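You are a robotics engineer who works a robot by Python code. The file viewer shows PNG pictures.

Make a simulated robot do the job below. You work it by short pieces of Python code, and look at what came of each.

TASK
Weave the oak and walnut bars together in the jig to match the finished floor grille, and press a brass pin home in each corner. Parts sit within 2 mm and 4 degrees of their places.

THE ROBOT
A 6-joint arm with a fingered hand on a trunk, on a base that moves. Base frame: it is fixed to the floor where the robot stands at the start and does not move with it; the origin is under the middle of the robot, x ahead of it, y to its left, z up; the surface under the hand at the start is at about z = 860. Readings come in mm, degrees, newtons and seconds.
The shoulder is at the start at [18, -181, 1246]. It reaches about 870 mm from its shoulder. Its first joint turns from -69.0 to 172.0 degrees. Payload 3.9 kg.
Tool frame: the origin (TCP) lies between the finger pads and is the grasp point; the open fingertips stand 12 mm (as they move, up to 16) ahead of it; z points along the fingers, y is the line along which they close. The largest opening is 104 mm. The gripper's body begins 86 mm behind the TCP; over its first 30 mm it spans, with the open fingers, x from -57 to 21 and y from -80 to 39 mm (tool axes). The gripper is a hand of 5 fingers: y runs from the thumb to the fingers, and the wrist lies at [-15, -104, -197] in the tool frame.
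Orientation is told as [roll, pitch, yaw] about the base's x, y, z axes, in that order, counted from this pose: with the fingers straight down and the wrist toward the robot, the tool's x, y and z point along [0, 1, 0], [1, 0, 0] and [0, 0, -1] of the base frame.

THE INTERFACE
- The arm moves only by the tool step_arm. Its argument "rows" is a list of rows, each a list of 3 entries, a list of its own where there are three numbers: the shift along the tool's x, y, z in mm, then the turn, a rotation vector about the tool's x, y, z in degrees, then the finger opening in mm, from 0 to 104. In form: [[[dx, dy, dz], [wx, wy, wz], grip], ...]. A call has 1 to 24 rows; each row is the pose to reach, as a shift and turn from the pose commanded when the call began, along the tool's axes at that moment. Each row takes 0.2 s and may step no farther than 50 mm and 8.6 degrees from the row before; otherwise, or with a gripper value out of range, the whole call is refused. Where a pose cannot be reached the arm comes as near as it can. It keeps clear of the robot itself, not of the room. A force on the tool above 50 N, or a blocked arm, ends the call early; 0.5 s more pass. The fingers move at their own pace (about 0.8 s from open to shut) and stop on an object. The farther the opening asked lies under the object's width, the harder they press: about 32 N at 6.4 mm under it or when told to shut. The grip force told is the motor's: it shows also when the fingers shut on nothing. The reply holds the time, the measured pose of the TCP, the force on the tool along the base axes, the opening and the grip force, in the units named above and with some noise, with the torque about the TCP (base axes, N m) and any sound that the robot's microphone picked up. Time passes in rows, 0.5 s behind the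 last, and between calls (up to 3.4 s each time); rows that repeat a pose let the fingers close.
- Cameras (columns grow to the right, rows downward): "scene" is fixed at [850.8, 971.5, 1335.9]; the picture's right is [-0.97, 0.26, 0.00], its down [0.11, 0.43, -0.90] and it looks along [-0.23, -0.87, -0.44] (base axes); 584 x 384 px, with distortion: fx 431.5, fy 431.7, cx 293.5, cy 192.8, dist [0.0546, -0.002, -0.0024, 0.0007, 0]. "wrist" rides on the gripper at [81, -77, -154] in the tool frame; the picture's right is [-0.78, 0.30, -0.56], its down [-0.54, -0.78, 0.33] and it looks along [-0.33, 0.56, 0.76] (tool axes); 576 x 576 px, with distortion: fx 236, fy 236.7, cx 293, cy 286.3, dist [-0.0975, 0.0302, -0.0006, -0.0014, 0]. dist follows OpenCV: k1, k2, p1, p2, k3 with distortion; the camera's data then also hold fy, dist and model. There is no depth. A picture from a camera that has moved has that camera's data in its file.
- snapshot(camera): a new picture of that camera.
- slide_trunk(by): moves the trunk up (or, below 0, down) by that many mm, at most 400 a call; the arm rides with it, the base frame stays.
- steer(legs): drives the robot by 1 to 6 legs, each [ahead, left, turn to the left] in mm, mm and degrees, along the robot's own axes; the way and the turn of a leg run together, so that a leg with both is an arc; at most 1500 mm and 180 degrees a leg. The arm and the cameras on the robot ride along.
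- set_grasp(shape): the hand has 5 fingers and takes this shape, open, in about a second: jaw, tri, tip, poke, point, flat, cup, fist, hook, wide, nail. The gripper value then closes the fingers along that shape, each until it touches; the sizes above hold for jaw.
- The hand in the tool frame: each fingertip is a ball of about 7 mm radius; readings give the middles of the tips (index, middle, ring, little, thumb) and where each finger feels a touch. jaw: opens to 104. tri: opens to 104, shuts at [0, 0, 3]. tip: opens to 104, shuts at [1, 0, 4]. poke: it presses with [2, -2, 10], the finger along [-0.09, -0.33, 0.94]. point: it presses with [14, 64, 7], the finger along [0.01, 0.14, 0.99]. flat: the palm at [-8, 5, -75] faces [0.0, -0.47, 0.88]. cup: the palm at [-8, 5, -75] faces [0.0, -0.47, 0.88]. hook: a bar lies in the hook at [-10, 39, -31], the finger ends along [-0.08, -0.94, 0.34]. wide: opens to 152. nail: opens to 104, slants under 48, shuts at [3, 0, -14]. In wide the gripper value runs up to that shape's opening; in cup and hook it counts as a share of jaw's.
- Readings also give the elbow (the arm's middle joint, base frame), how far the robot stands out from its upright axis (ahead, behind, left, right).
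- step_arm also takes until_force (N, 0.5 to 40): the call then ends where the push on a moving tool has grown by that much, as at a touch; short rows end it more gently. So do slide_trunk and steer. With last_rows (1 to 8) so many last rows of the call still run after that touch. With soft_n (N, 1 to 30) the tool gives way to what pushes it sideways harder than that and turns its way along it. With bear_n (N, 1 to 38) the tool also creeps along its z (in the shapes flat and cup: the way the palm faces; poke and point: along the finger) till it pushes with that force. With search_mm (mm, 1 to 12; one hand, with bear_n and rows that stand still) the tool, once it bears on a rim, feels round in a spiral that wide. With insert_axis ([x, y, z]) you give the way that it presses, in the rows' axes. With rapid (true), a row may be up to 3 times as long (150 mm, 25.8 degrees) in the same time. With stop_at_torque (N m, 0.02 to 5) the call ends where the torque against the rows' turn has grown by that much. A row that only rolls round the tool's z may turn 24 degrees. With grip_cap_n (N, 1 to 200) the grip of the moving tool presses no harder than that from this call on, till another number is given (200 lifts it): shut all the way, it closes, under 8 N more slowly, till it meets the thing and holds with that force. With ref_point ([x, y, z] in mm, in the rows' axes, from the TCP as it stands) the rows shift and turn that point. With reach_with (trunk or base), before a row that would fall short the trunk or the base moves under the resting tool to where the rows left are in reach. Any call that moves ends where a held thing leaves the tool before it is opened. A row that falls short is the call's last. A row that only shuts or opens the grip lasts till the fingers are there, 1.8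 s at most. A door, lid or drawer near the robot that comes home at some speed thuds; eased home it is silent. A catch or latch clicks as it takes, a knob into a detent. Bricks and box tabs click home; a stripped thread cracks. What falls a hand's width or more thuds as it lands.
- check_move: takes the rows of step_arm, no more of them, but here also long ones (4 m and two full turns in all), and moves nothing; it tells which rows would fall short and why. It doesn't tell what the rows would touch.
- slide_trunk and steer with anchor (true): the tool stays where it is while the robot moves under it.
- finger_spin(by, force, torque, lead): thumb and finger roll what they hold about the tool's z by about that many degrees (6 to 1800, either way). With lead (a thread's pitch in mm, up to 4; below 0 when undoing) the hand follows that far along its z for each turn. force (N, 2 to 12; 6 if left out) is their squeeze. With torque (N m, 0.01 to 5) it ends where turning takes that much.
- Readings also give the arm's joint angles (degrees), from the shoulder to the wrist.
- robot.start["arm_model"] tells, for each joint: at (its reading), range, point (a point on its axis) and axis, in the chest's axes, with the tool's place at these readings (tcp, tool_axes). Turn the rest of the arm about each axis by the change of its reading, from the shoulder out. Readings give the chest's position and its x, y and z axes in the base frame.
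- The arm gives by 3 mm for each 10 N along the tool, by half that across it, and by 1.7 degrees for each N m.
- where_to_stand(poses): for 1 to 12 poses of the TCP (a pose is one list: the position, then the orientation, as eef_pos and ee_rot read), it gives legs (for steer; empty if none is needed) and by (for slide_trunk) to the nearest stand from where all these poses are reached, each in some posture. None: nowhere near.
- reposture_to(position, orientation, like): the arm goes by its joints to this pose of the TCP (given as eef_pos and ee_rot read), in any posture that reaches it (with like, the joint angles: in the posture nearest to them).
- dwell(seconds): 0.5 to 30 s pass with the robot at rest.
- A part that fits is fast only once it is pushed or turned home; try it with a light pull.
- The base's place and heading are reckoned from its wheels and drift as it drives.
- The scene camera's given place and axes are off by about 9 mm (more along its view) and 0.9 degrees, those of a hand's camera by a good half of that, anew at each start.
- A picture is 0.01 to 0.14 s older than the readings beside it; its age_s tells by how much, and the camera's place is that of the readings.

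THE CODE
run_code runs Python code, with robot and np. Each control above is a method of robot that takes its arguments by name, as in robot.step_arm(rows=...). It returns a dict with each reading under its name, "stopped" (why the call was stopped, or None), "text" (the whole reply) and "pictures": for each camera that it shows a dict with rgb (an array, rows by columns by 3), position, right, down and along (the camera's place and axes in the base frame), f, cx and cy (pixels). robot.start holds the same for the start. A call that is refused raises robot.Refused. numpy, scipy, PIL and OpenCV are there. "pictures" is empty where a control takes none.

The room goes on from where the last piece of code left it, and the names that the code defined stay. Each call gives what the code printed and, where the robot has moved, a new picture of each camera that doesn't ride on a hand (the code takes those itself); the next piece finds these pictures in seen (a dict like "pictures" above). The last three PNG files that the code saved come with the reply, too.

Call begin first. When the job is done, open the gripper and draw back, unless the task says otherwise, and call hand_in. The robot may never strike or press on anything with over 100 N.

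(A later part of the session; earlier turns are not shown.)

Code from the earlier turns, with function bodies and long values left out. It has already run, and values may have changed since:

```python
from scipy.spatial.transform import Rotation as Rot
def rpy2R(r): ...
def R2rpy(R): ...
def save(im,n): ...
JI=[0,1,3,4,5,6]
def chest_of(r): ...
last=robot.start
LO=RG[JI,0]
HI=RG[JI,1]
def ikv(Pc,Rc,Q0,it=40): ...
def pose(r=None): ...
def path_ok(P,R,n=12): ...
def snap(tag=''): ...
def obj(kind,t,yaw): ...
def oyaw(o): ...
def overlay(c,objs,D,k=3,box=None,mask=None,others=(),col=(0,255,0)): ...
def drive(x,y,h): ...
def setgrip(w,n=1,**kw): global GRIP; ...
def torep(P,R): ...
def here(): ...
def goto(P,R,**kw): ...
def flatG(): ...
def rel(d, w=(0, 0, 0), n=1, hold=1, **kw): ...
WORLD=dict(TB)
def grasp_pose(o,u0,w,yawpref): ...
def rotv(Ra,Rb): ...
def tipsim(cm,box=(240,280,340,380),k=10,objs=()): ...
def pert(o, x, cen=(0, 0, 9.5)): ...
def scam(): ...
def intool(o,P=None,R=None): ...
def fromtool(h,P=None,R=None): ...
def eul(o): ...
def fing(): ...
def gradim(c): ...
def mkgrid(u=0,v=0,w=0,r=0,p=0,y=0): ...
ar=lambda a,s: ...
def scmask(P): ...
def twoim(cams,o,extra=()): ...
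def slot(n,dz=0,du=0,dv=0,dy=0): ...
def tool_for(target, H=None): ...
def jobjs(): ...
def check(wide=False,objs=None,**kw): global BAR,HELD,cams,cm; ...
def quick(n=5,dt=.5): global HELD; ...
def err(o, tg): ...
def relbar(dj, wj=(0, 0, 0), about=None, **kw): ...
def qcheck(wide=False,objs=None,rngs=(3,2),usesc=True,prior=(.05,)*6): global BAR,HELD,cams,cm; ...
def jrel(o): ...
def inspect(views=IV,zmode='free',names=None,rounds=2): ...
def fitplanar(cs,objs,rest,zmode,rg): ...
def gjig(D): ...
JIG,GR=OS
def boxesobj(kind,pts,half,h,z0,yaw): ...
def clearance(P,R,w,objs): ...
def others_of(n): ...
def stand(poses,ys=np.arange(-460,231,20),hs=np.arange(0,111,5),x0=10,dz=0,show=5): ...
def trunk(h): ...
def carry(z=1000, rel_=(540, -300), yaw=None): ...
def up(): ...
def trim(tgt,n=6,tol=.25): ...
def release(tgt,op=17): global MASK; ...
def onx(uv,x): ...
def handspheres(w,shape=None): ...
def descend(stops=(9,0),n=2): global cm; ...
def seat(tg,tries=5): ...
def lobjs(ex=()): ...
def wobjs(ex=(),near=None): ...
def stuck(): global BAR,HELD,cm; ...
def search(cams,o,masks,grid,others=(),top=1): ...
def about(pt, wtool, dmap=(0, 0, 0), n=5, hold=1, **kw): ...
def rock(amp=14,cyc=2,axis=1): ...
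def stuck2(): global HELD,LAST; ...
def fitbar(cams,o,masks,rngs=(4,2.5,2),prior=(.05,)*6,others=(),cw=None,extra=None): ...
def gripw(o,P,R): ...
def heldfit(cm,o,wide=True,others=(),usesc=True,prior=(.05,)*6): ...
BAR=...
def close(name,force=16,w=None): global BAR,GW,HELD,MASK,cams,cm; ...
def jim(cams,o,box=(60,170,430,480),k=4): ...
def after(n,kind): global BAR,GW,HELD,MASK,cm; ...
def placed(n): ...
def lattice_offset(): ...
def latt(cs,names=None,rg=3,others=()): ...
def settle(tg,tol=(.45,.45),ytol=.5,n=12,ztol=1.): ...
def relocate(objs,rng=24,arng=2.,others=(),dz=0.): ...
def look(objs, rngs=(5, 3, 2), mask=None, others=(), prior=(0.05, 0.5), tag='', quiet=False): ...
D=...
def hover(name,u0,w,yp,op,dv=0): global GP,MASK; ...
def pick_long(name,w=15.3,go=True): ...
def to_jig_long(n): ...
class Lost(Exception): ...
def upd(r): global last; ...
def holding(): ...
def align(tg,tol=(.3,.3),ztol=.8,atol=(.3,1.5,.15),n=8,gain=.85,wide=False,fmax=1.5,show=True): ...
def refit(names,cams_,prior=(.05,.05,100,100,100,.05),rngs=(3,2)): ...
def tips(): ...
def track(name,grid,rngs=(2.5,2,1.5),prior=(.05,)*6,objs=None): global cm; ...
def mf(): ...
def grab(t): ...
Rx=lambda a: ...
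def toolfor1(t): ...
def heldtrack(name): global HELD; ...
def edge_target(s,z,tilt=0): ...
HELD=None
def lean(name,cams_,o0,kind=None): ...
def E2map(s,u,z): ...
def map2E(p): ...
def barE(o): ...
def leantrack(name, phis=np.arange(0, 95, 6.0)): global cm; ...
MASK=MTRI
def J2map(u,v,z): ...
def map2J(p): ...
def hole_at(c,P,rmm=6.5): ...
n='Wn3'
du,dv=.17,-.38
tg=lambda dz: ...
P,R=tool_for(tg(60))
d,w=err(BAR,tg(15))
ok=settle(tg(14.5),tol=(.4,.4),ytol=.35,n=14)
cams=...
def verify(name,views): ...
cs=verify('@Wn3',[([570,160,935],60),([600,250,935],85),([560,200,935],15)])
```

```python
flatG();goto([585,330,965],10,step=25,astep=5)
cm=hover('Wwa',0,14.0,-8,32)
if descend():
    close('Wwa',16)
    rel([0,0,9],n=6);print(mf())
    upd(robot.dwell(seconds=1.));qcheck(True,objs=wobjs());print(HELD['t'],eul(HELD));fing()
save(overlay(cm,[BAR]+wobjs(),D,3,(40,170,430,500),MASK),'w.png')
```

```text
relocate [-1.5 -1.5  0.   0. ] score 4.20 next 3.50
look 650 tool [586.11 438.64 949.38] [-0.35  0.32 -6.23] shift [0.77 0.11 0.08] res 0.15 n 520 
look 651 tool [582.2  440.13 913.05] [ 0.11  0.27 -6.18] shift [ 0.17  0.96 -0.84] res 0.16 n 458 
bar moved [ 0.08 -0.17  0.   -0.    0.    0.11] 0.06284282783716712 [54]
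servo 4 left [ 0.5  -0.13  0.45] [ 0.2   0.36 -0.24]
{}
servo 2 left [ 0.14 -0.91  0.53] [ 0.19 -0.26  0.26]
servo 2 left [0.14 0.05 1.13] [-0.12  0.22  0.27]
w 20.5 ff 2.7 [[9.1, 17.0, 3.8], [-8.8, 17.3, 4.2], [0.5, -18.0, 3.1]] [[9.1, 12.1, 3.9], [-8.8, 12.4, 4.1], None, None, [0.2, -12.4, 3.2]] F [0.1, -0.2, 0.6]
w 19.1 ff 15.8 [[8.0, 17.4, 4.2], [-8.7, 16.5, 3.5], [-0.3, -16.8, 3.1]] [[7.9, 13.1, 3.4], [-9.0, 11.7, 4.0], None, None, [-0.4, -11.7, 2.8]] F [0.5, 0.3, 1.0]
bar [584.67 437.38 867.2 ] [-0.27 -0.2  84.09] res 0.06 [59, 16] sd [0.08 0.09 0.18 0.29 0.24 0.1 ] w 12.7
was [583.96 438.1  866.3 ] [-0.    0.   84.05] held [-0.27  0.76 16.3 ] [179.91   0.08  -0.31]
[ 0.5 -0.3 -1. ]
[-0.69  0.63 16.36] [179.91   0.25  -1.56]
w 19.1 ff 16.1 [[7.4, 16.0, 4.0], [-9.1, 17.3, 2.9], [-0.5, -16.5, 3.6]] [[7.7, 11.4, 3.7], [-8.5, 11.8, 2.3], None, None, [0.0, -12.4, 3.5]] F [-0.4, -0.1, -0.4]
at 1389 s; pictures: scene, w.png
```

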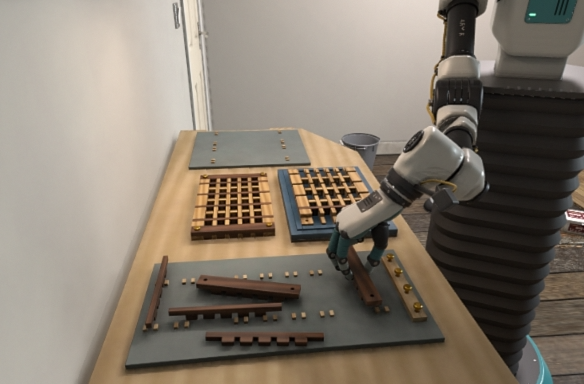

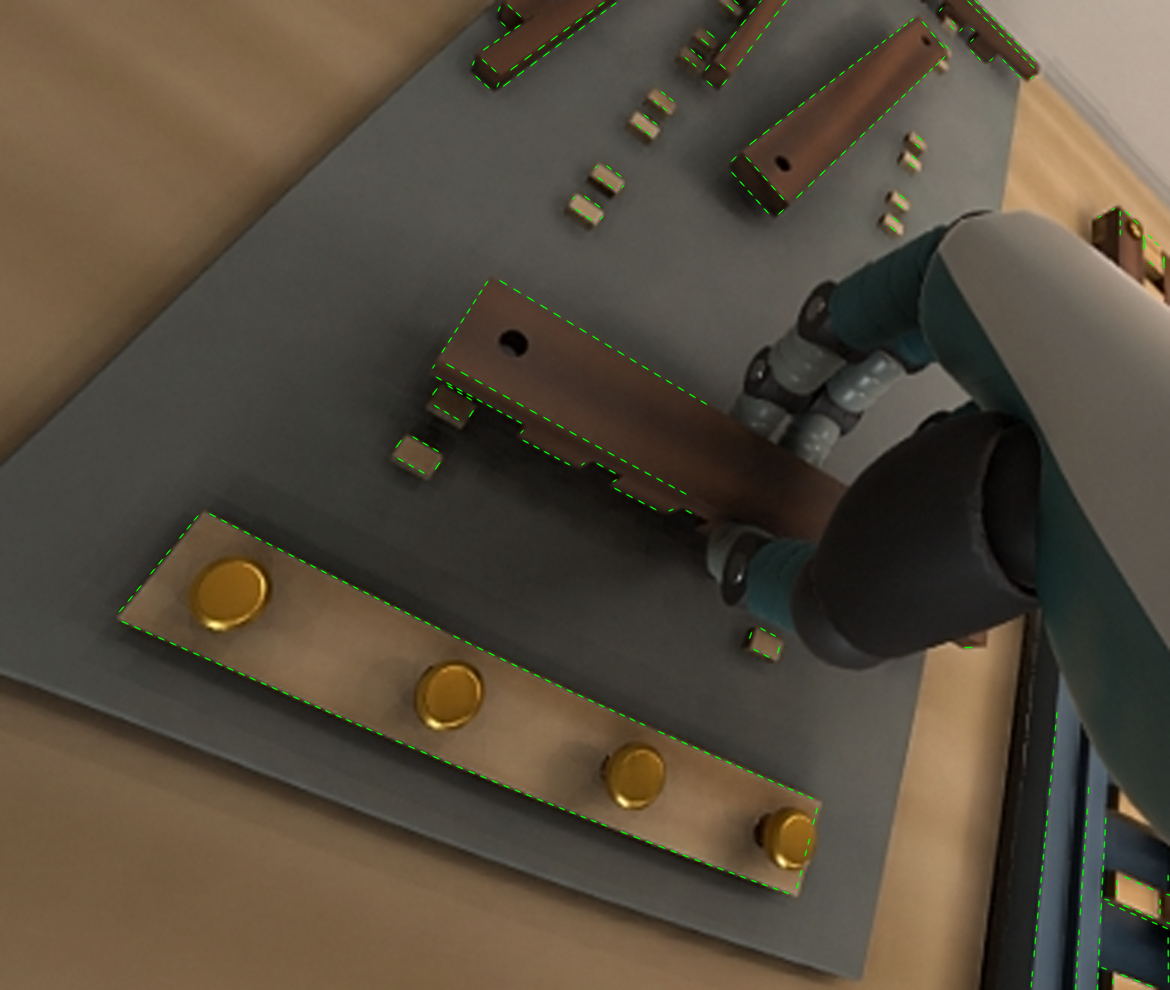

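```python
rel([0,0,20],n=5);rel([0,0,50],n=6);flatG()
n='Ww1';du,dv=.3,-.38
tg=lambda dz:slot(n,dz,du,dv)
goto([585,340,965],38,step=20,astep=4)
P,R=tool_for(tg(55));print(R2rpy(R));goto(P,R,step=20,astep=4)
relocate(jobjs(),others=[fromtool(HELD)]);check(True,rngs=(3,2));fing()
align(tg(26),tol=.7,ztol=1.5,atol=(.5,1.5,.5),n=5,wide=True)
print(HELD['t'],eul(HELD));fing()
save(jim(cams,BAR,k=3),'w.png')
```

```text
[-0.25  0.09 80.75]
relocate [0. 0. 0. 0.] score 4.22 next 3.53
look 666 tool [544.69 255.29 948.82] [-0.03  0.27 80.84] shift [-0.24 -0.05  0.52] res 0.14 n 981 
look 667 tool [544.72 255.33 948.82] [-0.04  0.27 80.83] shift [ 0.03  0.04 -0.09] res 0.14 n 980 
bar [545.14 255.65 932.5 ] [ -0.31   0.54 171.54] res 0.10 [58, 32] sd [0.06 0.07 0.1  0.27 0.12 0.06] w 12.7
   held [-0.36  0.45 16.32] [179.42  -0.51  -0.71]
w 18.4 ff 16.0 [[7.4, 16.0, 4.0], [-8.0, 17.1, 2.8], [0.1, -16.7, 2.6]] [[7.5, 12.3, 4.4], [-7.8, 11.9, 2.5], None, None, [0.3, -12.0, 3.0]] F [-0.4, 0.1, -0.3]
0 err [  2.05  -0.16 -28.25] [0.57 0.23 0.76] F [-0.12  0.15 -0.28]
1 err [ 0.94  0.85 -3.23] [0.54 0.49 0.27] F [ 0.33 -0.08 -0.57]
2 err [-0.91 -0.05 -1.58] [ 0.41  0.05 -1.13] F [-0.14  0.32 -0.57]
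3 err [0.03 0.28 0.39] [ 0.3 -0.5  0.3] F [-0.21  0.23 -0.15]
[-0.73  0.45 16.24] [-179.66   -1.24   -1.41]
w 18.1 ff 15.9 [[8.6, 15.3, 4.0], [-8.6, 17.6, 3.1], [-0.7, -17.1, 2.4]] [[8.9, 11.3, 4.3], [-9.3, 12.2, 3.2], None, None, [-0.1, -11.8, 2.8]] F [-0.4, -0.4, -0.6]
at 1405 s; pictures: scene, w.png
```

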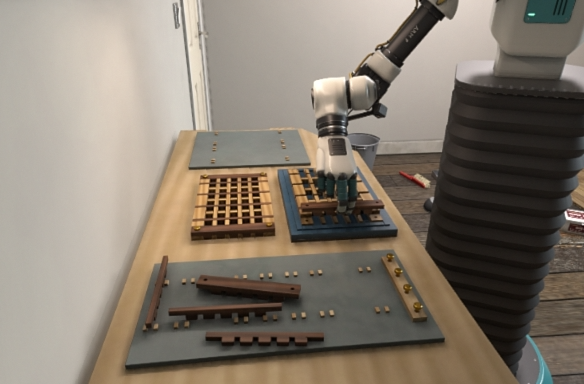

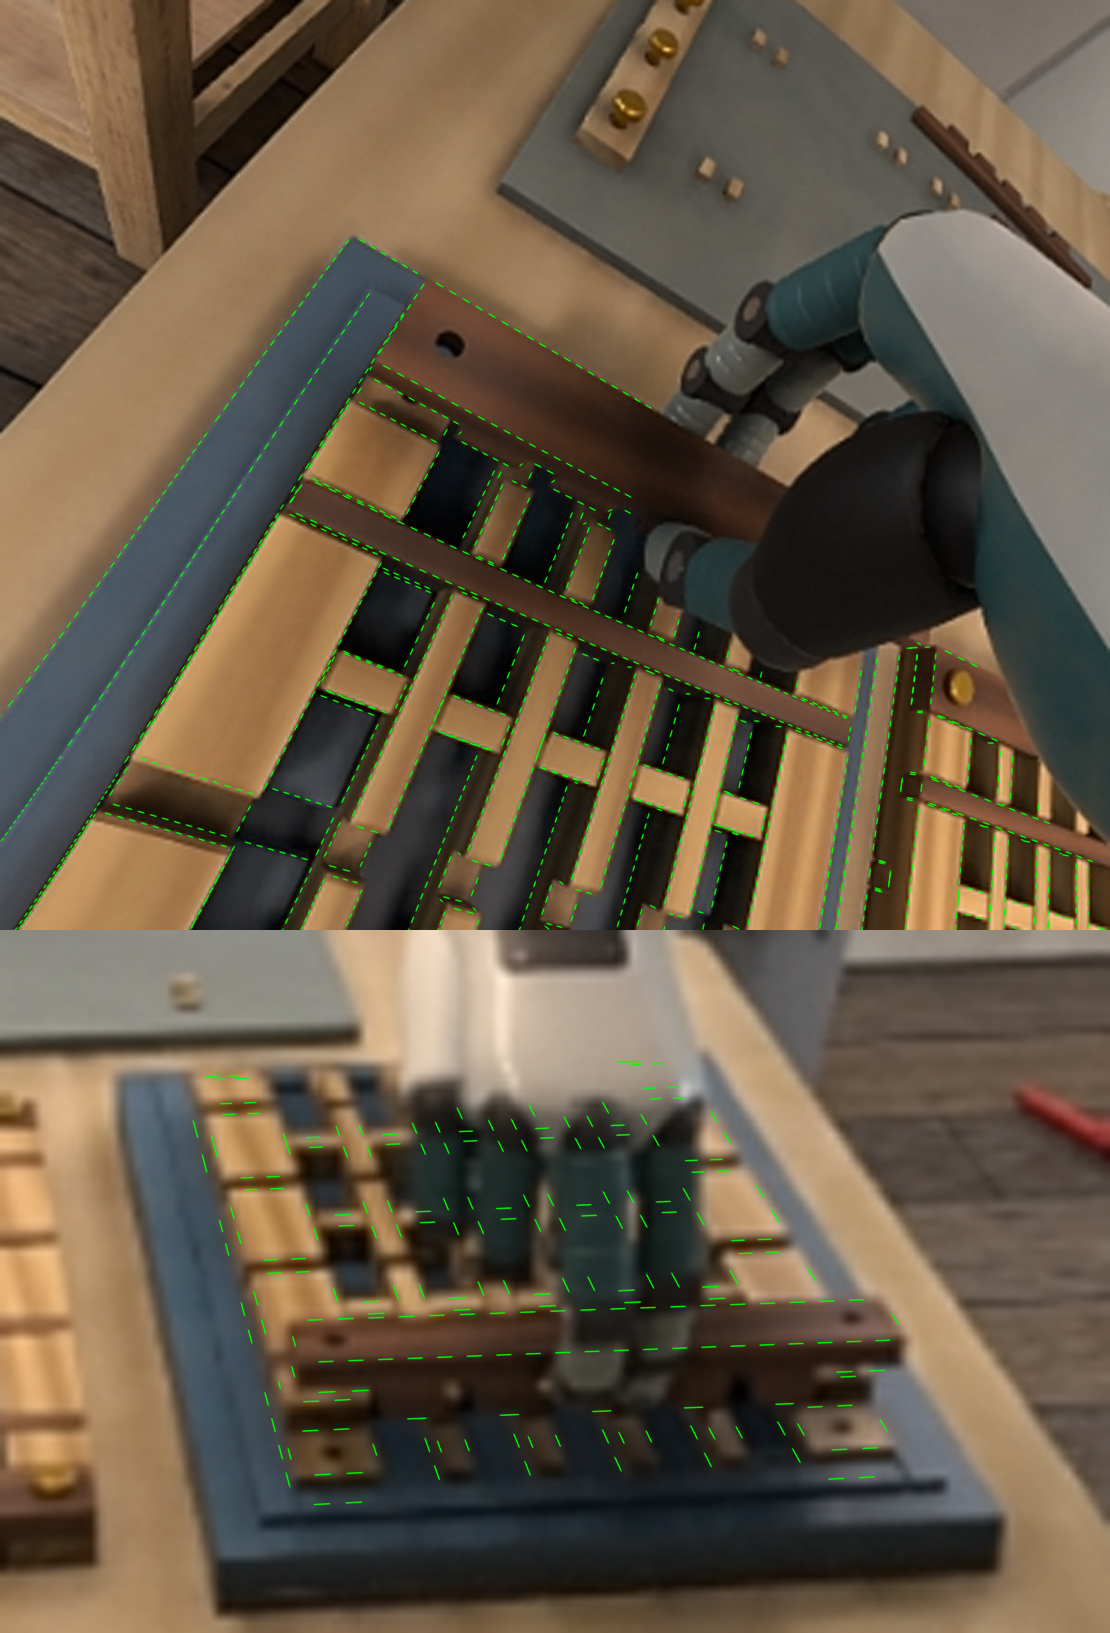

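```python
d,w=err(BAR,tg(13));relbar([d[0]*.7,d[1]*.7,d[2]],[w[0]*.7,w[1]*.5,0],until_force=2,n=8);print(last['stopped'],last['force'])
ok=settle(tg(12.5),tol=(.35,.35),ytol=.3,n=14);print(ok);fing()
if ok:
    setgrip(31,2);cams=after(n,'Ww')
save(jim(cams,BAR,k=3),'w.png')
```

```text
None [-0.6, -0.9, 0.0]
0 err [-0.51  0.23 -0.91] [-0.51 -0.15  0.93] F [-0.22 -0.2  -0.74]
1 err [ 0.63 -0.58 -0.34] [ 0.   -0.05  0.41] F [ 0.1  -0.36 -0.28]
2 err [-0.12  0.43 -1.3 ] [-0.08  0.14  0.05] F [ 0.09  0.35 -0.12]
3 err [-0.1   0.65 -0.19] [0.14 0.15 0.06] F [ 0.34  0.07 -0.3 ]
4 err [ 0.19 -0.08  0.35] [ 0.09  0.28 -0.56] F [ 0.26 -0.43  0.09]
5 err [ 0.65 -0.18  0.56] [-0.74 -0.01 -1.6 ] F [-0.26  0.8  -0.41]
6 err [-0.32 -0.71  0.11] [-0.8  -0.02 -0.27] F [-0.2   0.27 -0.15]
7 err [-0.34 -1.43  0.54] [-1.23  0.77  1.02] F [ 0.11  0.23 -0.1 ]
8 err [-0.63  0.24 -0.4 ] [-1.49  0.75  0.65] F [ 0.4  -0.18 -0.56]
9 err [-0.7  -0.51  0.35] [-1.57  0.73  0.08] F [-0.26  0.01 -0.44]
10 err [ 0.35  0.33 -0.25] [-1.6   0.76  0.13] F [ 0.11  0.87 -0.37]
11 err [0.38 0.31 0.25] [-1.84  0.76  0.14] F [ 0.06  1.32 -0.3 ]
12 err [0.38 0.3  0.28] [-1.88  0.77  0.13] F [ 0.14  1.16 -0.18]
13 err [-0.52 -0.14  0.76] [-1.67  0.8  -0.  ] F [ 0.3   0.25 -0.56]
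14 err [-0.17 -0.11 -0.1 ] [-1.65  0.76  0.04] F [ 0.15 -0.24 -0.46]
True
w 17.8 ff 16.3 [[8.6, 15.3, 4.0], [-9.2, 15.6, 3.9], [0.7, -18.0, 2.6]] [[8.4, 10.8, 4.9], [-9.5, 12.2, 3.8], None, None, [0.8, -12.9, 3.1]] F [-1.2, 0.0, 0.0]
after (array([-0.1 , -0.08, -0.26]), array([-0.12, -0.28,  0.41])) 0.05450121894482099 [43, 24]
at 1426 s; pictures: scene, w.png
```

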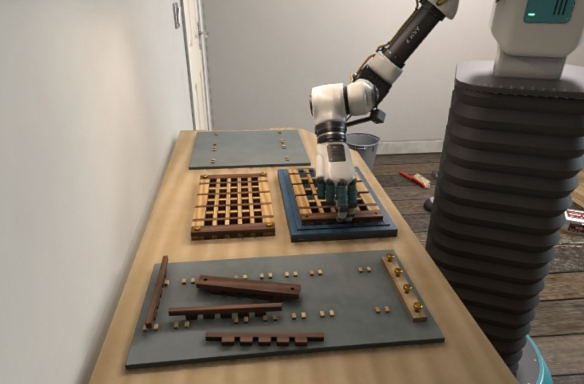

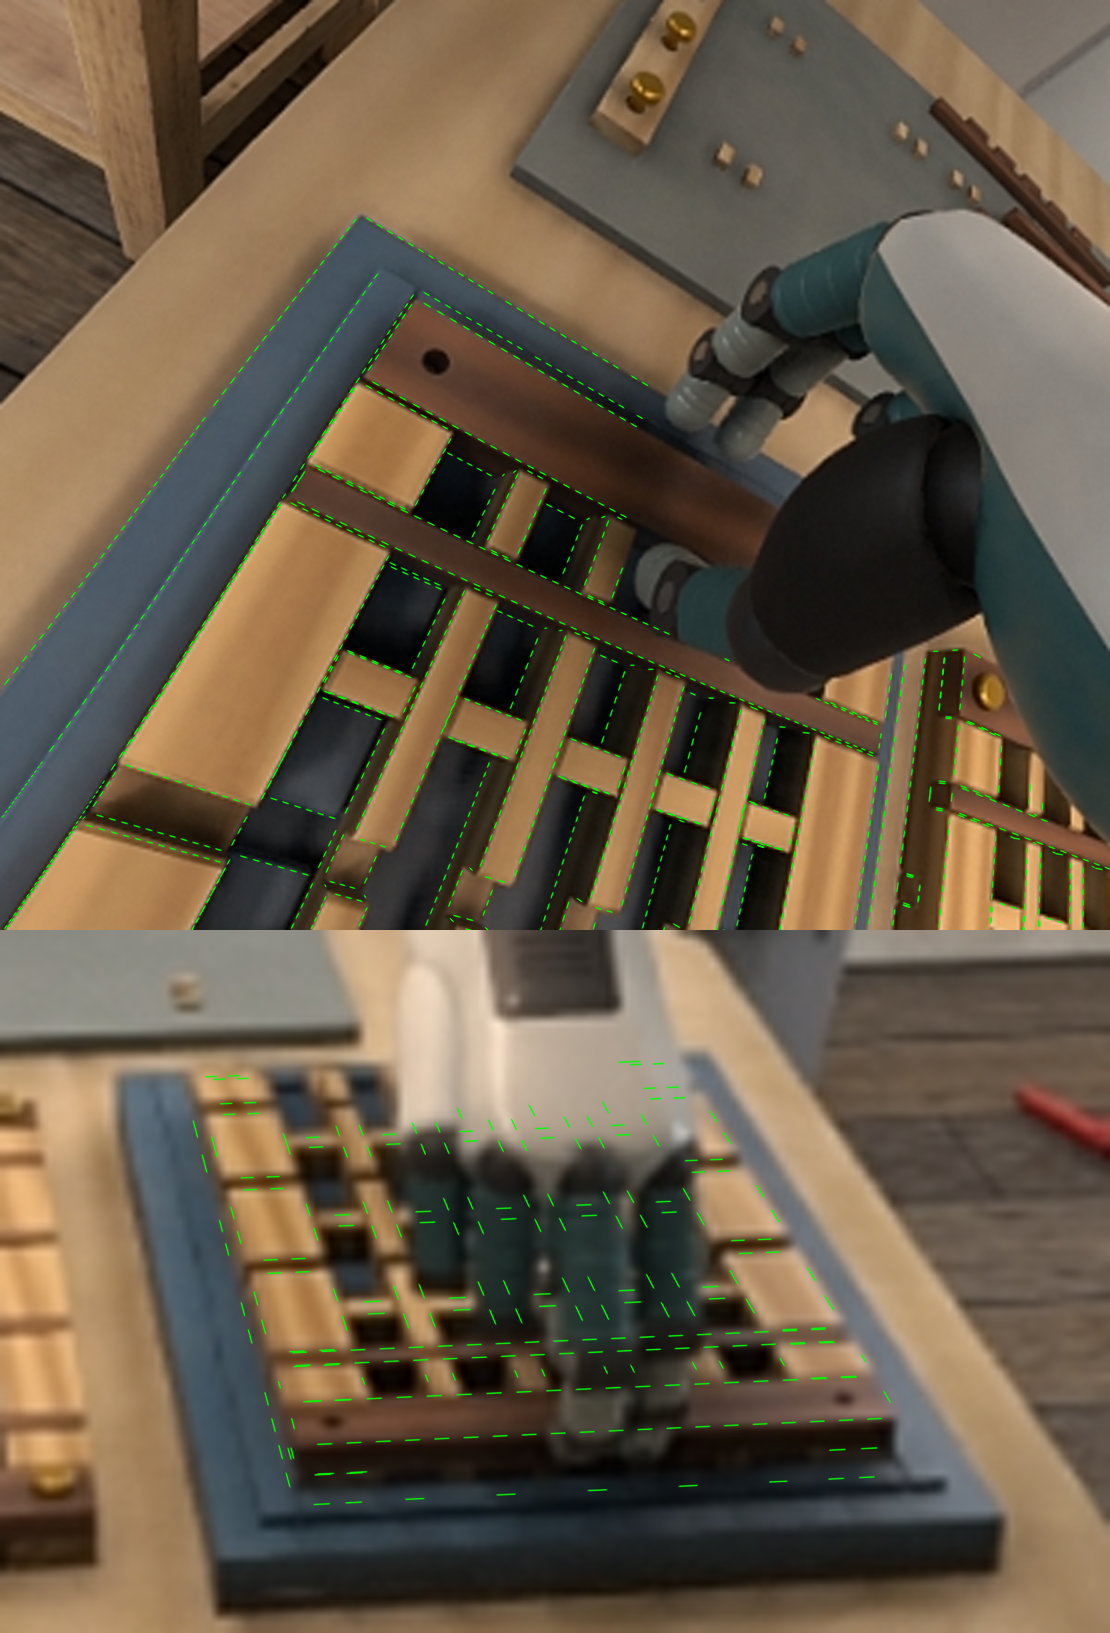

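```python
placed(n)
cs=verify('@Ww1',[([570,200,935],60),([590,280,935],85),([560,240,935],15)])
for nm,yp in (('Wnc',80),('Wwb',67),('Wnd',-8)):
    P,R=grasp_pose(WORLD[nm],0,14,yp);print(nm,P,R2rpy(R),clearance(P,R,15 if nm[1]=='n' else 32,others_of(nm)))
    for dz in (0,-80): print(' dz',dz);stand([(P,R),(P+[0,0,70],R)],dz=dz,show=2)
for nm in ['Wn0','Wn1','Wn2','Ww0']:
    print(nm);q=slot(nm,15)
    for x0 in(0,-40): stand([(q['t']+[0,0,18],rpy2R([0,0,82.3])),(q['t']+[0,0,80],rpy2R([0,0,82.3]))],show=1,x0=x0)
```

```text
@Ww1 [128.88  -0.1    0.16] -0.42858459810105387 ends z [np.float64(0.21), np.float64(0.11)] res 0.13 [68, 96, 50]
Wnc [810.91 469.17 883.9 ] [ 0.    0.   79.78] {'PEGS': 2.6}
 dz 0
  stand 40 220 95 margin -5 [  3.  68.  20. 116. -51. -71.]
  stand 40 220 90 margin -8 [ 12.  65.  25. 102. -52. -65.]
 dz -80
  stand 40 220 80 margin 35 [ 22.  63.  44.  82. -60. -47.]
  stand 37 200 85 margin 28 [ 16.  67.  41.  90. -57. -48.]
Wwb [768.77 423.53 883.9 ] [ 0.    0.   67.01] {'Wnc': 4.4}
 dz 0
  stand 40 220 60 margin 32 [ 35.  35.  47.  50. -57. -37.]
  stand 37 200 60 margin 30 [ 41.  33.  39.  47. -55. -40.]
 dz -80
  stand 40 220 60 margin 40 [ 32.  40.  64.  50. -67. -26.]
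  stand 34 180 60 margin 40 [ 41.  34.  53.  43. -66. -30.]
Wnd [912.02 391.66 883.9 ] [ 0.    0.   -7.61] {}
 dz 0
  stand 40 220 100 margin -34 [  2.  61.  11.  50. -36.  53.]
  stand 40 220 90 margin -38 [  4.  58.  33.  33. -45.  65.]
 dz -80
  stand 37 200 90 margin 16 [ 23.  63.  23.  27. -51.  54.]
  stand 40 220 80 margin -3 [ 46.  53.  14.   7. -48.  49.]
Wn0
  stand -40 -300 70 margin 41 [ 15.  32.  87.  41. -66. -15.]
  stand -72 -240 65 margin 41 [ 14.  35.  86.  47. -66. -21.]
Wn1
  stand -32 -240 70 margin 41 [ 15.  32.  87.  41. -66. -15.]
  stand -64 -180 65 margin 41 [ 14.  35.  86.  47. -66. -21.]
Wn2
  stand -24 -180 70 margin 41 [ 14.  32.  87.  41. -66. -15.]
  stand -56 -120 65 margin 41 [ 14.  35.  86.  47. -66. -21.]
Ww0
  stand -46 -340 70 margin 41 [ 15.  32.  86.  41. -66. -15.]
  stand -78 -280 65 margin 41 [ 15.  34.  85.  47. -66. -21.]
at 1436 s; pictures: scene
```

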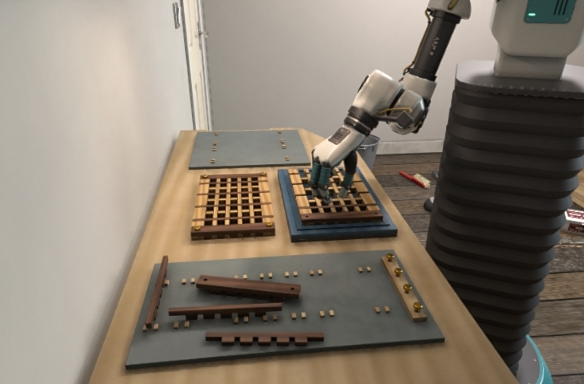

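```python
flatG();carry(1050,(560,-280),yaw=10)
drive(40,215,80);trunk(-80);flatG();print(last['eef_pos'])
cm=hover('Wnc',0,14.6,80,15)
save(overlay(cm,wobjs(),D,3,(40,170,430,500),MASK),'w.png')
```

```text
base [44.1, 215.1, 80.7] None [626.0, 305.0, 284.0, 350.0]
trunk [41.7, 191.0, 1263.0] None
[408.2, 725.6, 973.8]
Traceback (most recent call last):
  File "code155", line 3, in <module>
    cm=hover('Wnc',0,14.6,80,15)
  File "code93", line 12, in hover
    goto(P+[0,0,65],R,grip=op);cm=relocate(wobjs(),dz=-2)
    ~~~~^^^^^^^^^^^^^^^^^^^^^^
  File "code25", line 16, in goto
    return move(*torep(P,R),**kw)
  File "code7", line 23, in move
    if w[0]>2: raise RuntimeError('out of reach %s'%(w,))
               ^^^^^^^^^^^^^^^^^^^^^^^^^^^^^^^^^^^^^^^^^^
RuntimeError: out of reach (np.float64(4.804254623111205), np.float64(22.840173805891894), np.float64(1003.0466005520617), array([  1.95,  78.95,  60.39, 101.03, -53.47, -36.27]))
at 1444 s; pictures: scene
```

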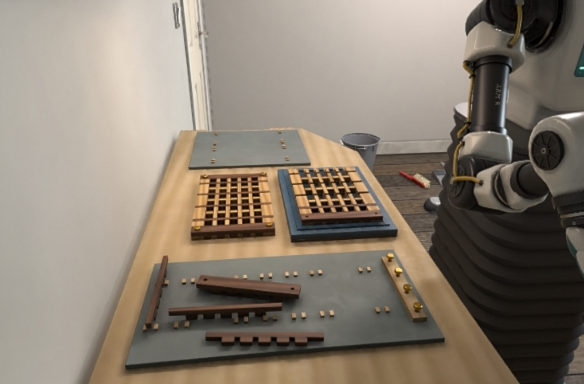

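```python
print(last['joint angles'],last['ee_rot'])
for P_,y_ in (([600,560,975],75),([740,490,965],75)):
    print(path_ok(*torep(np.array(P_,float),rpy2R([0,0,y_])),n=24));goto(P_,y_,step=25);print(last['joint angles'])
P,R=grasp_pose(WORLD['Wnc'],0,14.6,80)
print(path_ok(*torep(P+[0,0,65],R),n=24))
```

```text
[32.6, 12.3, 0.0, 99.5, 18.3, -93.9, -5.4] [0.3, 0.3, 90.5]
(np.float64(59.236738598906335), np.float64(21.392991404776822), np.float64(999.7261889783645), array([ -2.44,  70.02, 112.27,  60.02, -62.07,  24.3 ]))
Traceback (most recent call last):
  File "code156", line 3, in <module>
    print(path_ok(*torep(np.array(P_,float),rpy2R([0,0,y_])),n=24));goto(P_,y_,step=25);print(last['joint angles'])
                                                                    ~~~~^^^^^^^^^^^^^^^
  File "code25", line 16, in goto
    return move(*torep(P,R),**kw)
  File "code7", line 23, in move
    if w[0]>2: raise RuntimeError('out of reach %s'%(w,))
               ^^^^^^^^^^^^^^^^^^^^^^^^^^^^^^^^^^^^^^^^^^
RuntimeError: out of reach (np.float64(57.18302496500785), np.float64(21.486810177322127), np.float64(999.821961885066), array([ -1.62,  69.22, 111.86,  59.64, -63.3 ,  23.9 ]))
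at 1444 s; pictures: none, as the robot has not moved
```

```python
print(LO,HI)
def chain_ok(pts):
    ch=chest_of(last);q=np.array(last['joint angles'])[JI][None];p0,R0=pose();out=[]
    for P_,R_ in pts:
        if np.shape(R_)==(): R_=rpy2R([0,0,R_])
        P1,R1=torep(np.array(P_,float),R_);rv=Rot.from_matrix(R0.T@R1).as_rotvec();worst=0;mm=999
        for k in range(1,25):
            pk=p0+(P1-p0)*k/24;Rk=R0@Rot.from_rotvec(rv*k/24).as_matrix()
            q,e,Ps=ikv(((pk-ch[0])@ch[1])[None],(ch[1].T@Rk)[None],q,15);worst=max(worst,e[0]);mm=min(mm,np.minimum(q-LO,HI-q).min())
        out.append((round(worst,1),round(mm),q[0].round().tolist()));p0,R0=P1,R1
    return out
for pts in ([([560,700,965],80),([720,580,955],80),(P+[0,0,65],R)],[([600,620,955],80),(P+[0,0,65],R)],[([650,560,945],80),(P+[0,0,50],R)]):
    print(*chain_ok(pts),sep='\n');print()
c=snap();save(c['rgb'],'w.png')
```

```text
[ -66.  -23.    2. -164. -115. -172.] [170. 147. 144. 164. 115. 172.]
(np.float64(0.0), 22, [30.0, 34.0, 90.0, 34.0, -82.0, 1.0])
(np.float64(0.0), 34, [15.0, 64.0, 79.0, 69.0, -62.0, -11.0])
(np.float64(1.9), 45, [23.0, 63.0, 47.0, 26.0, -67.0, 57.0])

(np.float64(0.0), 22, [10.0, 56.0, 100.0, 52.0, -68.0, 10.0])
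(np.float64(46.1), 42, [23.0, 63.0, 47.0, 26.0, -67.0, 57.0])

(np.float64(13.4), 22, [-13.0, 81.0, 99.0, 72.0, -41.0, 13.0])
(np.float64(81.5), 27, [24.0, 62.0, 45.0, 24.0, -65.0, 57.0])
at 1444 s; pictures: scene, w.png
```

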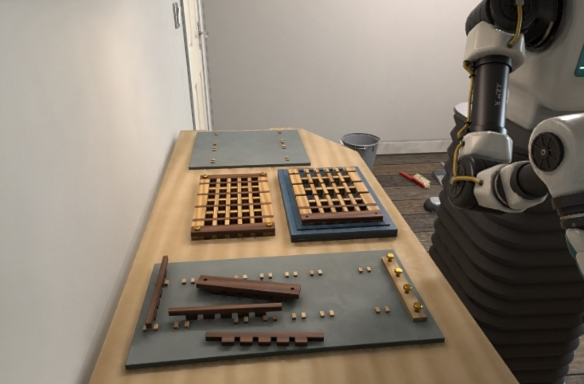

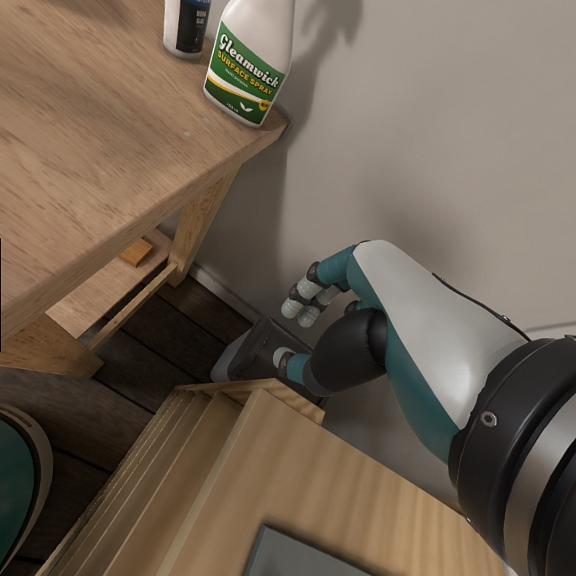

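```python
P,R=grasp_pose(WORLD['Wnc'],0,14.6,80)
pts=[([560,690,965],80),([720,580,955],80),(P+[0,0,65],R),(P,R)]
print(*chain_ok(pts),sep='\n')
for P_,R_ in pts[:2]: goto(P_,R_,step=25)
cm=hover('Wnc',0,14.6,80,15)
save(overlay(cm,wobjs(),D,3,(40,170,430,500),MASK),'w.png')
```

```text
(np.float64(0.0), 22, [28.0, 36.0, 93.0, 35.0, -82.0, 2.0])
(np.float64(0.0), 34, [14.0, 64.0, 79.0, 69.0, -62.0, -11.0])
(np.float64(0.0), 54, [2.0, 79.0, 60.0, 101.0, -53.0, -36.0])
(np.float64(0.0), 49, [13.0, 67.0, 51.0, 90.0, -56.0, -43.0])
relocate [ 0.  -1.5  0.   0. ] score 3.97 next 2.96
look 695 tool [809.54 466.01 945.72] [ 0.07  0.74 79.82] shift [ 0.03  0.47 -0.28] res 0.18 n 301 
look 696 tool [812.48 467.06 913.09] [-0.2   0.03 79.51] shift [-0.6  -0.8   1.09] res 0.17 n 337 
bar moved [-0.66 -0.22 -0.    0.   -0.   -0.26] 0.09671133939291594 [56]
servo 3 left [ 0.   -0.41 -0.13] [ 0.07  0.03 -0.08]
{'PEGS': 2.8}
at 1456 s; pictures: scene, w.png
```

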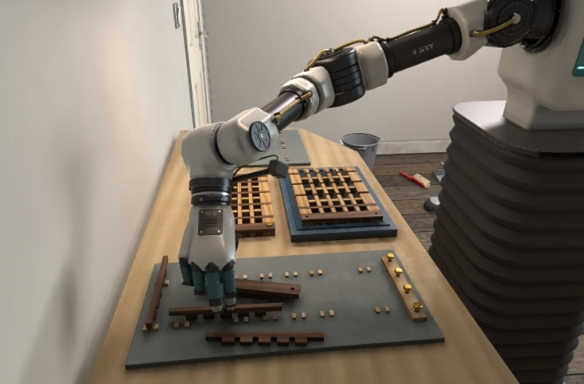

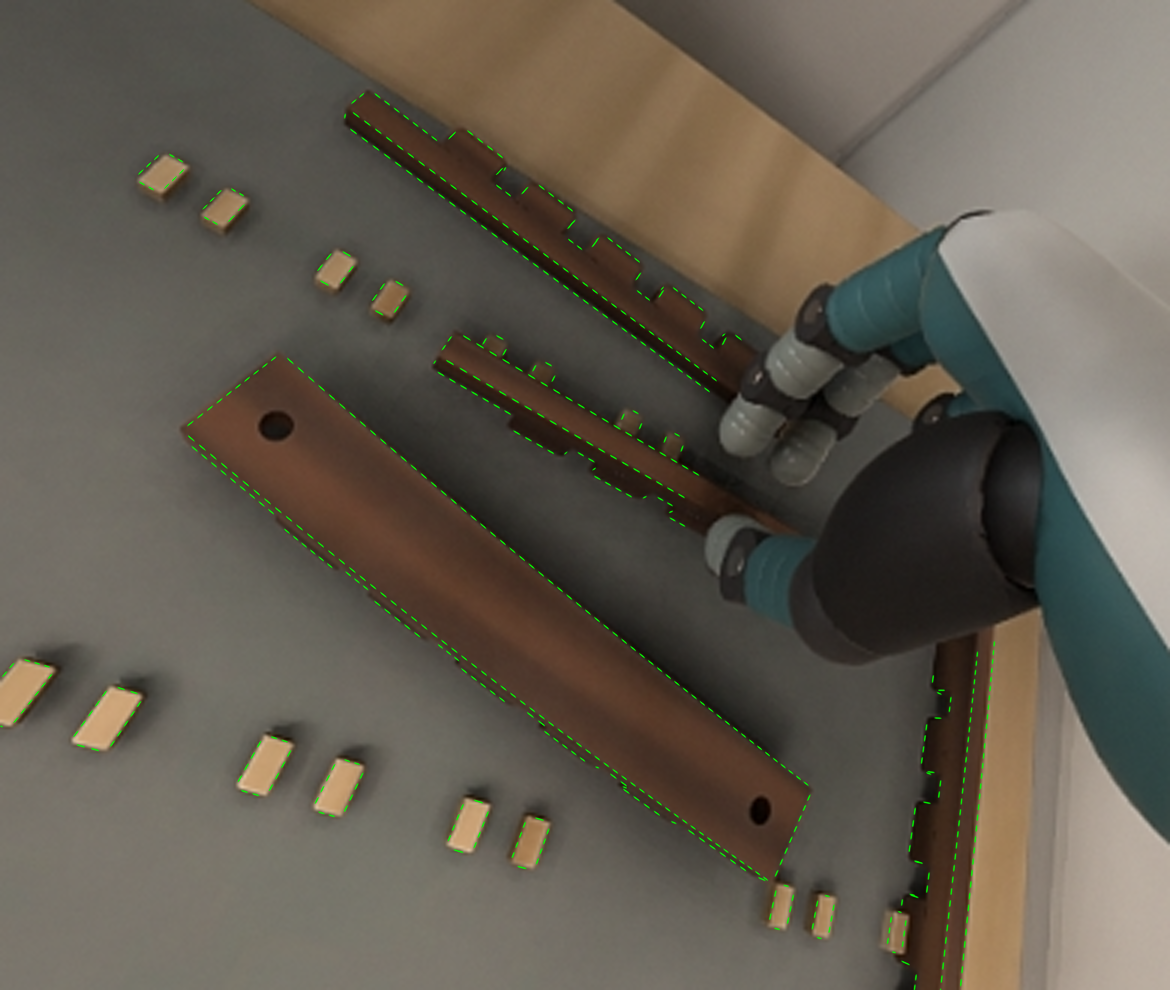

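```python
if descend():
    close('Wnc',16)
    rel([0,0,9],n=6);print(mf())
    upd(robot.dwell(seconds=1.));qcheck(True,objs=wobjs());print(HELD['t'],eul(HELD));fing()
save(overlay(cm,[BAR]+wobjs(),D,3,(40,170,430,500),MASK),'w.png')
```

```text
servo 2 left [ 0.65  0.27 -0.81] [-0.41  0.04  0.39]
servo 2 left [-0.06 -0.29  0.7 ] [-0.26  0.05 -0.24]
w 6.9 ff 2.8 [[9.5, 9.2, 3.9], [-7.8, 10.3, 3.8], [0.1, -11.6, 3.4]] [[8.2, 3.8, 2.7], [-7.9, 3.2, 3.7], None, None, [0.2, -4.4, 3.1]] F [0.0, 0.1, -0.2]
w 3.1 ff 15.6 [[9.3, 7.7, 2.9], [-8.0, 8.9, 4.3], [1.1, -9.4, 2.7]] [[9.3, 4.3, 3.8], [-8.5, 4.1, 3.5], None, None, [0.7, -5.2, 3.3]] F [0.4, -0.2, -0.4]
bar [809.61 468.41 866.41] [-2.09  0.29 -9.08] res 0.10 [53, 40] sd [0.09 0.08 0.09 0.26 0.1  0.08] w 13.8
was [810.23 469.07 866.3 ] [  0.    -0.   -10.48] held [ 0.45 -1.21 17.38] [177.65  -0.32 178.83]
[ 0.3 -1.   0.5]
[ 0.65 -1.18 17.27] [ 178.29   -0.64 -179.74]
w 3.5 ff 15.9 [[9.3, 7.7, 2.9], [-8.3, 8.4, 3.6], [0.9, -9.8, 3.1]] [[9.8, 2.6, 4.9], [-8.8, 2.5, 2.8], None, None, [0.3, -4.4, 2.7]] F [0.1, -0.5, -0.5]
at 1472 s; pictures: scene, w.png
```

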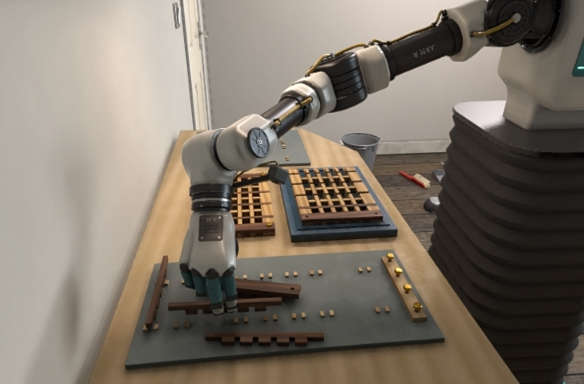

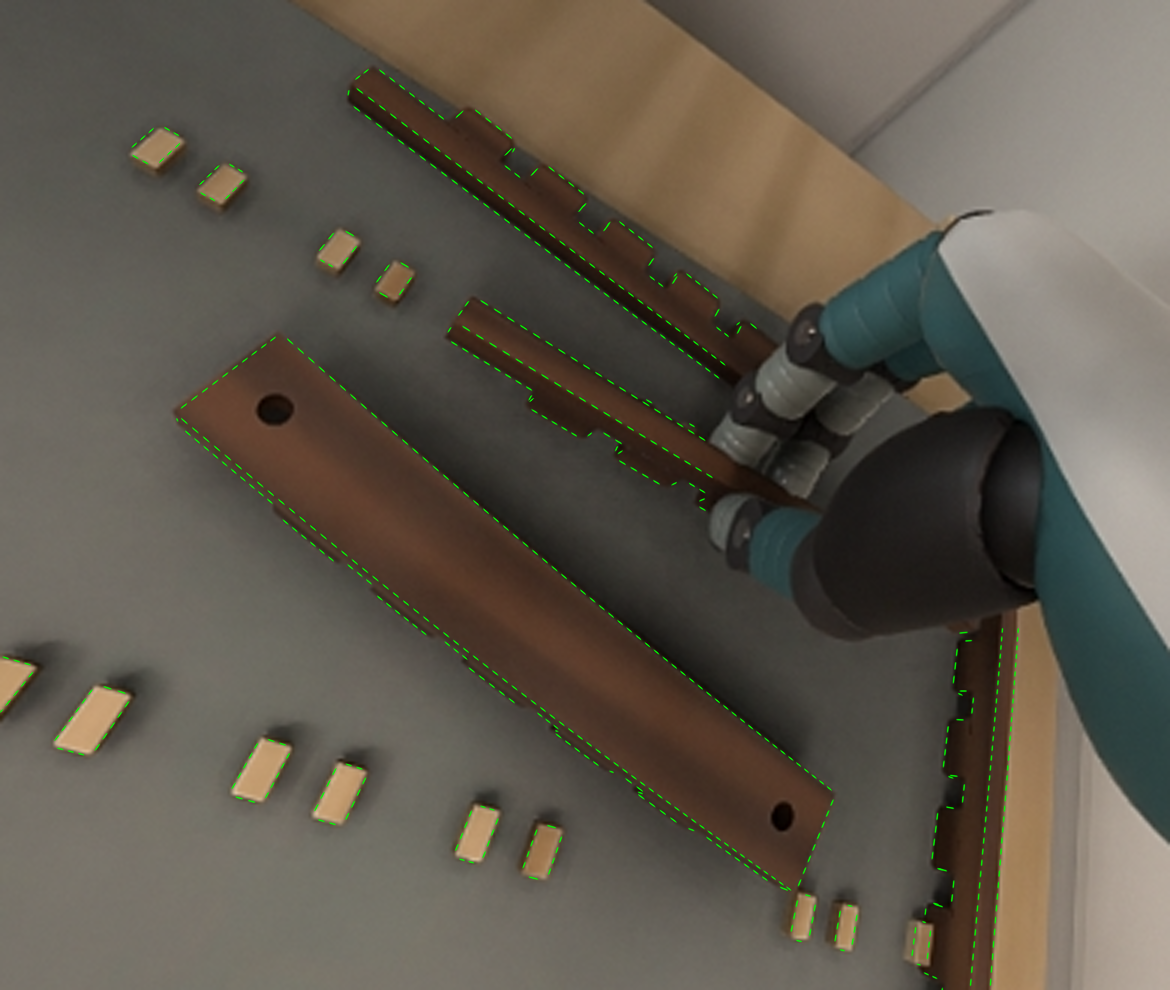

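```python
WST=(-35,-215,68)
def far_to_jig(n,via=([700,500,935],80)):
    rel([0,0,20],n=5);rel([0,0,25],n=4);flatG()
    goto(*via,step=20,astep=4)
    trunk(0);flatG();P_=here()[0];goto([P_[0],P_[1],955],here()[1],step=20)
    drive(*WST);flatG();print(here()[0],R2rpy(here()[1]))
    P,R=tool_for(tg(55));print(R2rpy(R),chain_ok([(P,R),(P-[0,0,42],R)]));goto(P,R,step=20,astep=4)
    relocate(jobjs(),others=[fromtool(HELD)]);check(True,rngs=(3,2));fing()
n='Wn2';du,dv=.17,-.38
tg=lambda dz:slot(n,dz,du,dv)
far_to_jig(n)
align(tg(26),tol=.7,ztol=1.5,atol=(.6,2,.5),n=5,wide=True)
print(HELD['t'],eul(HELD));fing()
save(jim(cams,BAR,k=3),'w.png')
```

```text
Traceback (most recent call last):
  File "code160", line 11, in <module>
    far_to_jig(n)
    ~~~~~~~~~~^^^
  File "code160", line 4, in far_to_jig
    goto(*via,step=20,astep=4)
    ~~~~^^^^^^^^^^^^^^^^^^^^^^
  File "code25", line 16, in goto
    return move(*torep(P,R),**kw)
  File "code7", line 23, in move
    if w[0]>2: raise RuntimeError('out of reach %s'%(w,))
               ^^^^^^^^^^^^^^^^^^^^^^^^^^^^^^^^^^^^^^^^^^
RuntimeError: out of reach (np.float64(54.7037913431838), np.float64(22.954857095363963), np.float64(1206.5101917719319), array([-26.58,  93.63,  93.08,  94.6 , -27.79,   0.37]))
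at 1474 s; pictures: scene
```

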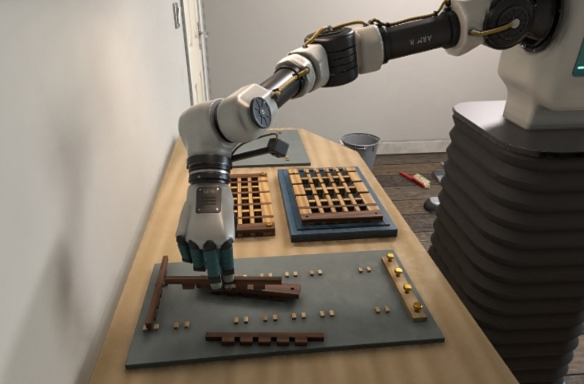

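```python
def far_to_jig2():
    goto([720,575,940],80,step=20,astep=4)
    trunk(0);flatG();P_=here()[0];goto([P_[0],P_[1],960],here()[1],step=20)
    drive(*WST);flatG();print(here()[0],R2rpy(here()[1]))
    P,R=tool_for(tg(55));print(R2rpy(R),chain_ok([(P,R),(P-[0,0,42],R)]));goto(P,R,step=20,astep=4)
    relocate(jobjs(),others=[fromtool(HELD)]);check(True,rngs=(3,2));fing()
far_to_jig2()
align(tg(26),tol=.7,ztol=1.5,atol=(.6,2,.5),n=5,wide=True)
print(HELD['t'],eul(HELD));fing()
save(jim(cams,BAR,k=3),'w.png')
```

```text
trunk [42.8, 182.7, 1341.8] None
base [-35.4, -215.3, 68.4] None [510.0, 295.0, 284.0, 669.0]
[697.15  -3.45 960.66] [-0.1  -0.2  67.55]
[-0.64 -1.71 82.56] [(np.float64(0.0), 44, [23.0, 29.0, 85.0, 39.0, -71.0, -18.0]), (np.float64(0.0), 44, [22.0, 27.0, 79.0, 38.0, -66.0, -22.0])]
relocate [3. 0. 0. 0.] score 4.22 next 3.58
look 710 tool [534.07 159.9  954.51] [-0.52 -1.69 82.56] shift [ 0.24  0.15 -0.19] res 0.14 n 1114 
look 711 tool [534.09 159.85 954.48] [-0.53 -1.69 82.55] shift [ 0.02 -0.05 -0.03] res 0.14 n 1113 
bar [533.25 159.18 936.98] [ 0.86  0.66 -6.52] res 0.13 [57, 7] sd [0.08 0.12 0.15 0.31 0.22 0.13] w 13.9
   held [ 0.9  -1.29 17.46] [179.18  -1.21 179.09]
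w 1.7 ff 15.8 [[9.0, 8.2, 3.2], [-7.6, 8.5, 3.9], [1.2, -9.8, 3.8]] [[8.8, 2.8, 3.4], [-7.2, 2.8, 4.7], None, None, [1.0, -4.4, 2.6]] F [-0.2, 0.2, -0.8]
0 err [  0.88   1.15 -32.64] [-0.12  0.72  0.54] F [ 0.15  0.1  -0.34]
1 err [-1.46  0.41 -4.79] [-0.01  0.18 -0.07] F [-0.48 -0.27  0.01]
2 err [ 0.16 -1.88 -0.97] [-0.44 -2.16 -1.8 ] F [-0.12  0.05  0.14]
3 err [-0.28 -0.19 -1.07] [ 0.44 -2.25 -0.6 ] F [-0.49  0.04 -0.49]
4 err [ 0.22 -0.24  0.78] [-0.27 -2.75 -0.46] F [-0.34 -0.22 -0.48]
5 err [-0.77 -0.25  0.69] [-0.3   4.66  0.93] F [-0.1  -0.23 -0.29]
[ 2.14 -1.18 17.38] [178.57  -1.01 179.18]
w 2.1 ff 15.8 [[9.1, 7.9, 4.0], [-8.2, 7.8, 3.9], [0.1, -10.0, 2.8]] [[8.9, 3.2, 4.0], [-7.5, 3.3, 3.8], None, None, [1.7, -5.4, 3.2]] F [0.6, -0.8, -1.4]
at 1495 s; pictures: scene, w.png
```

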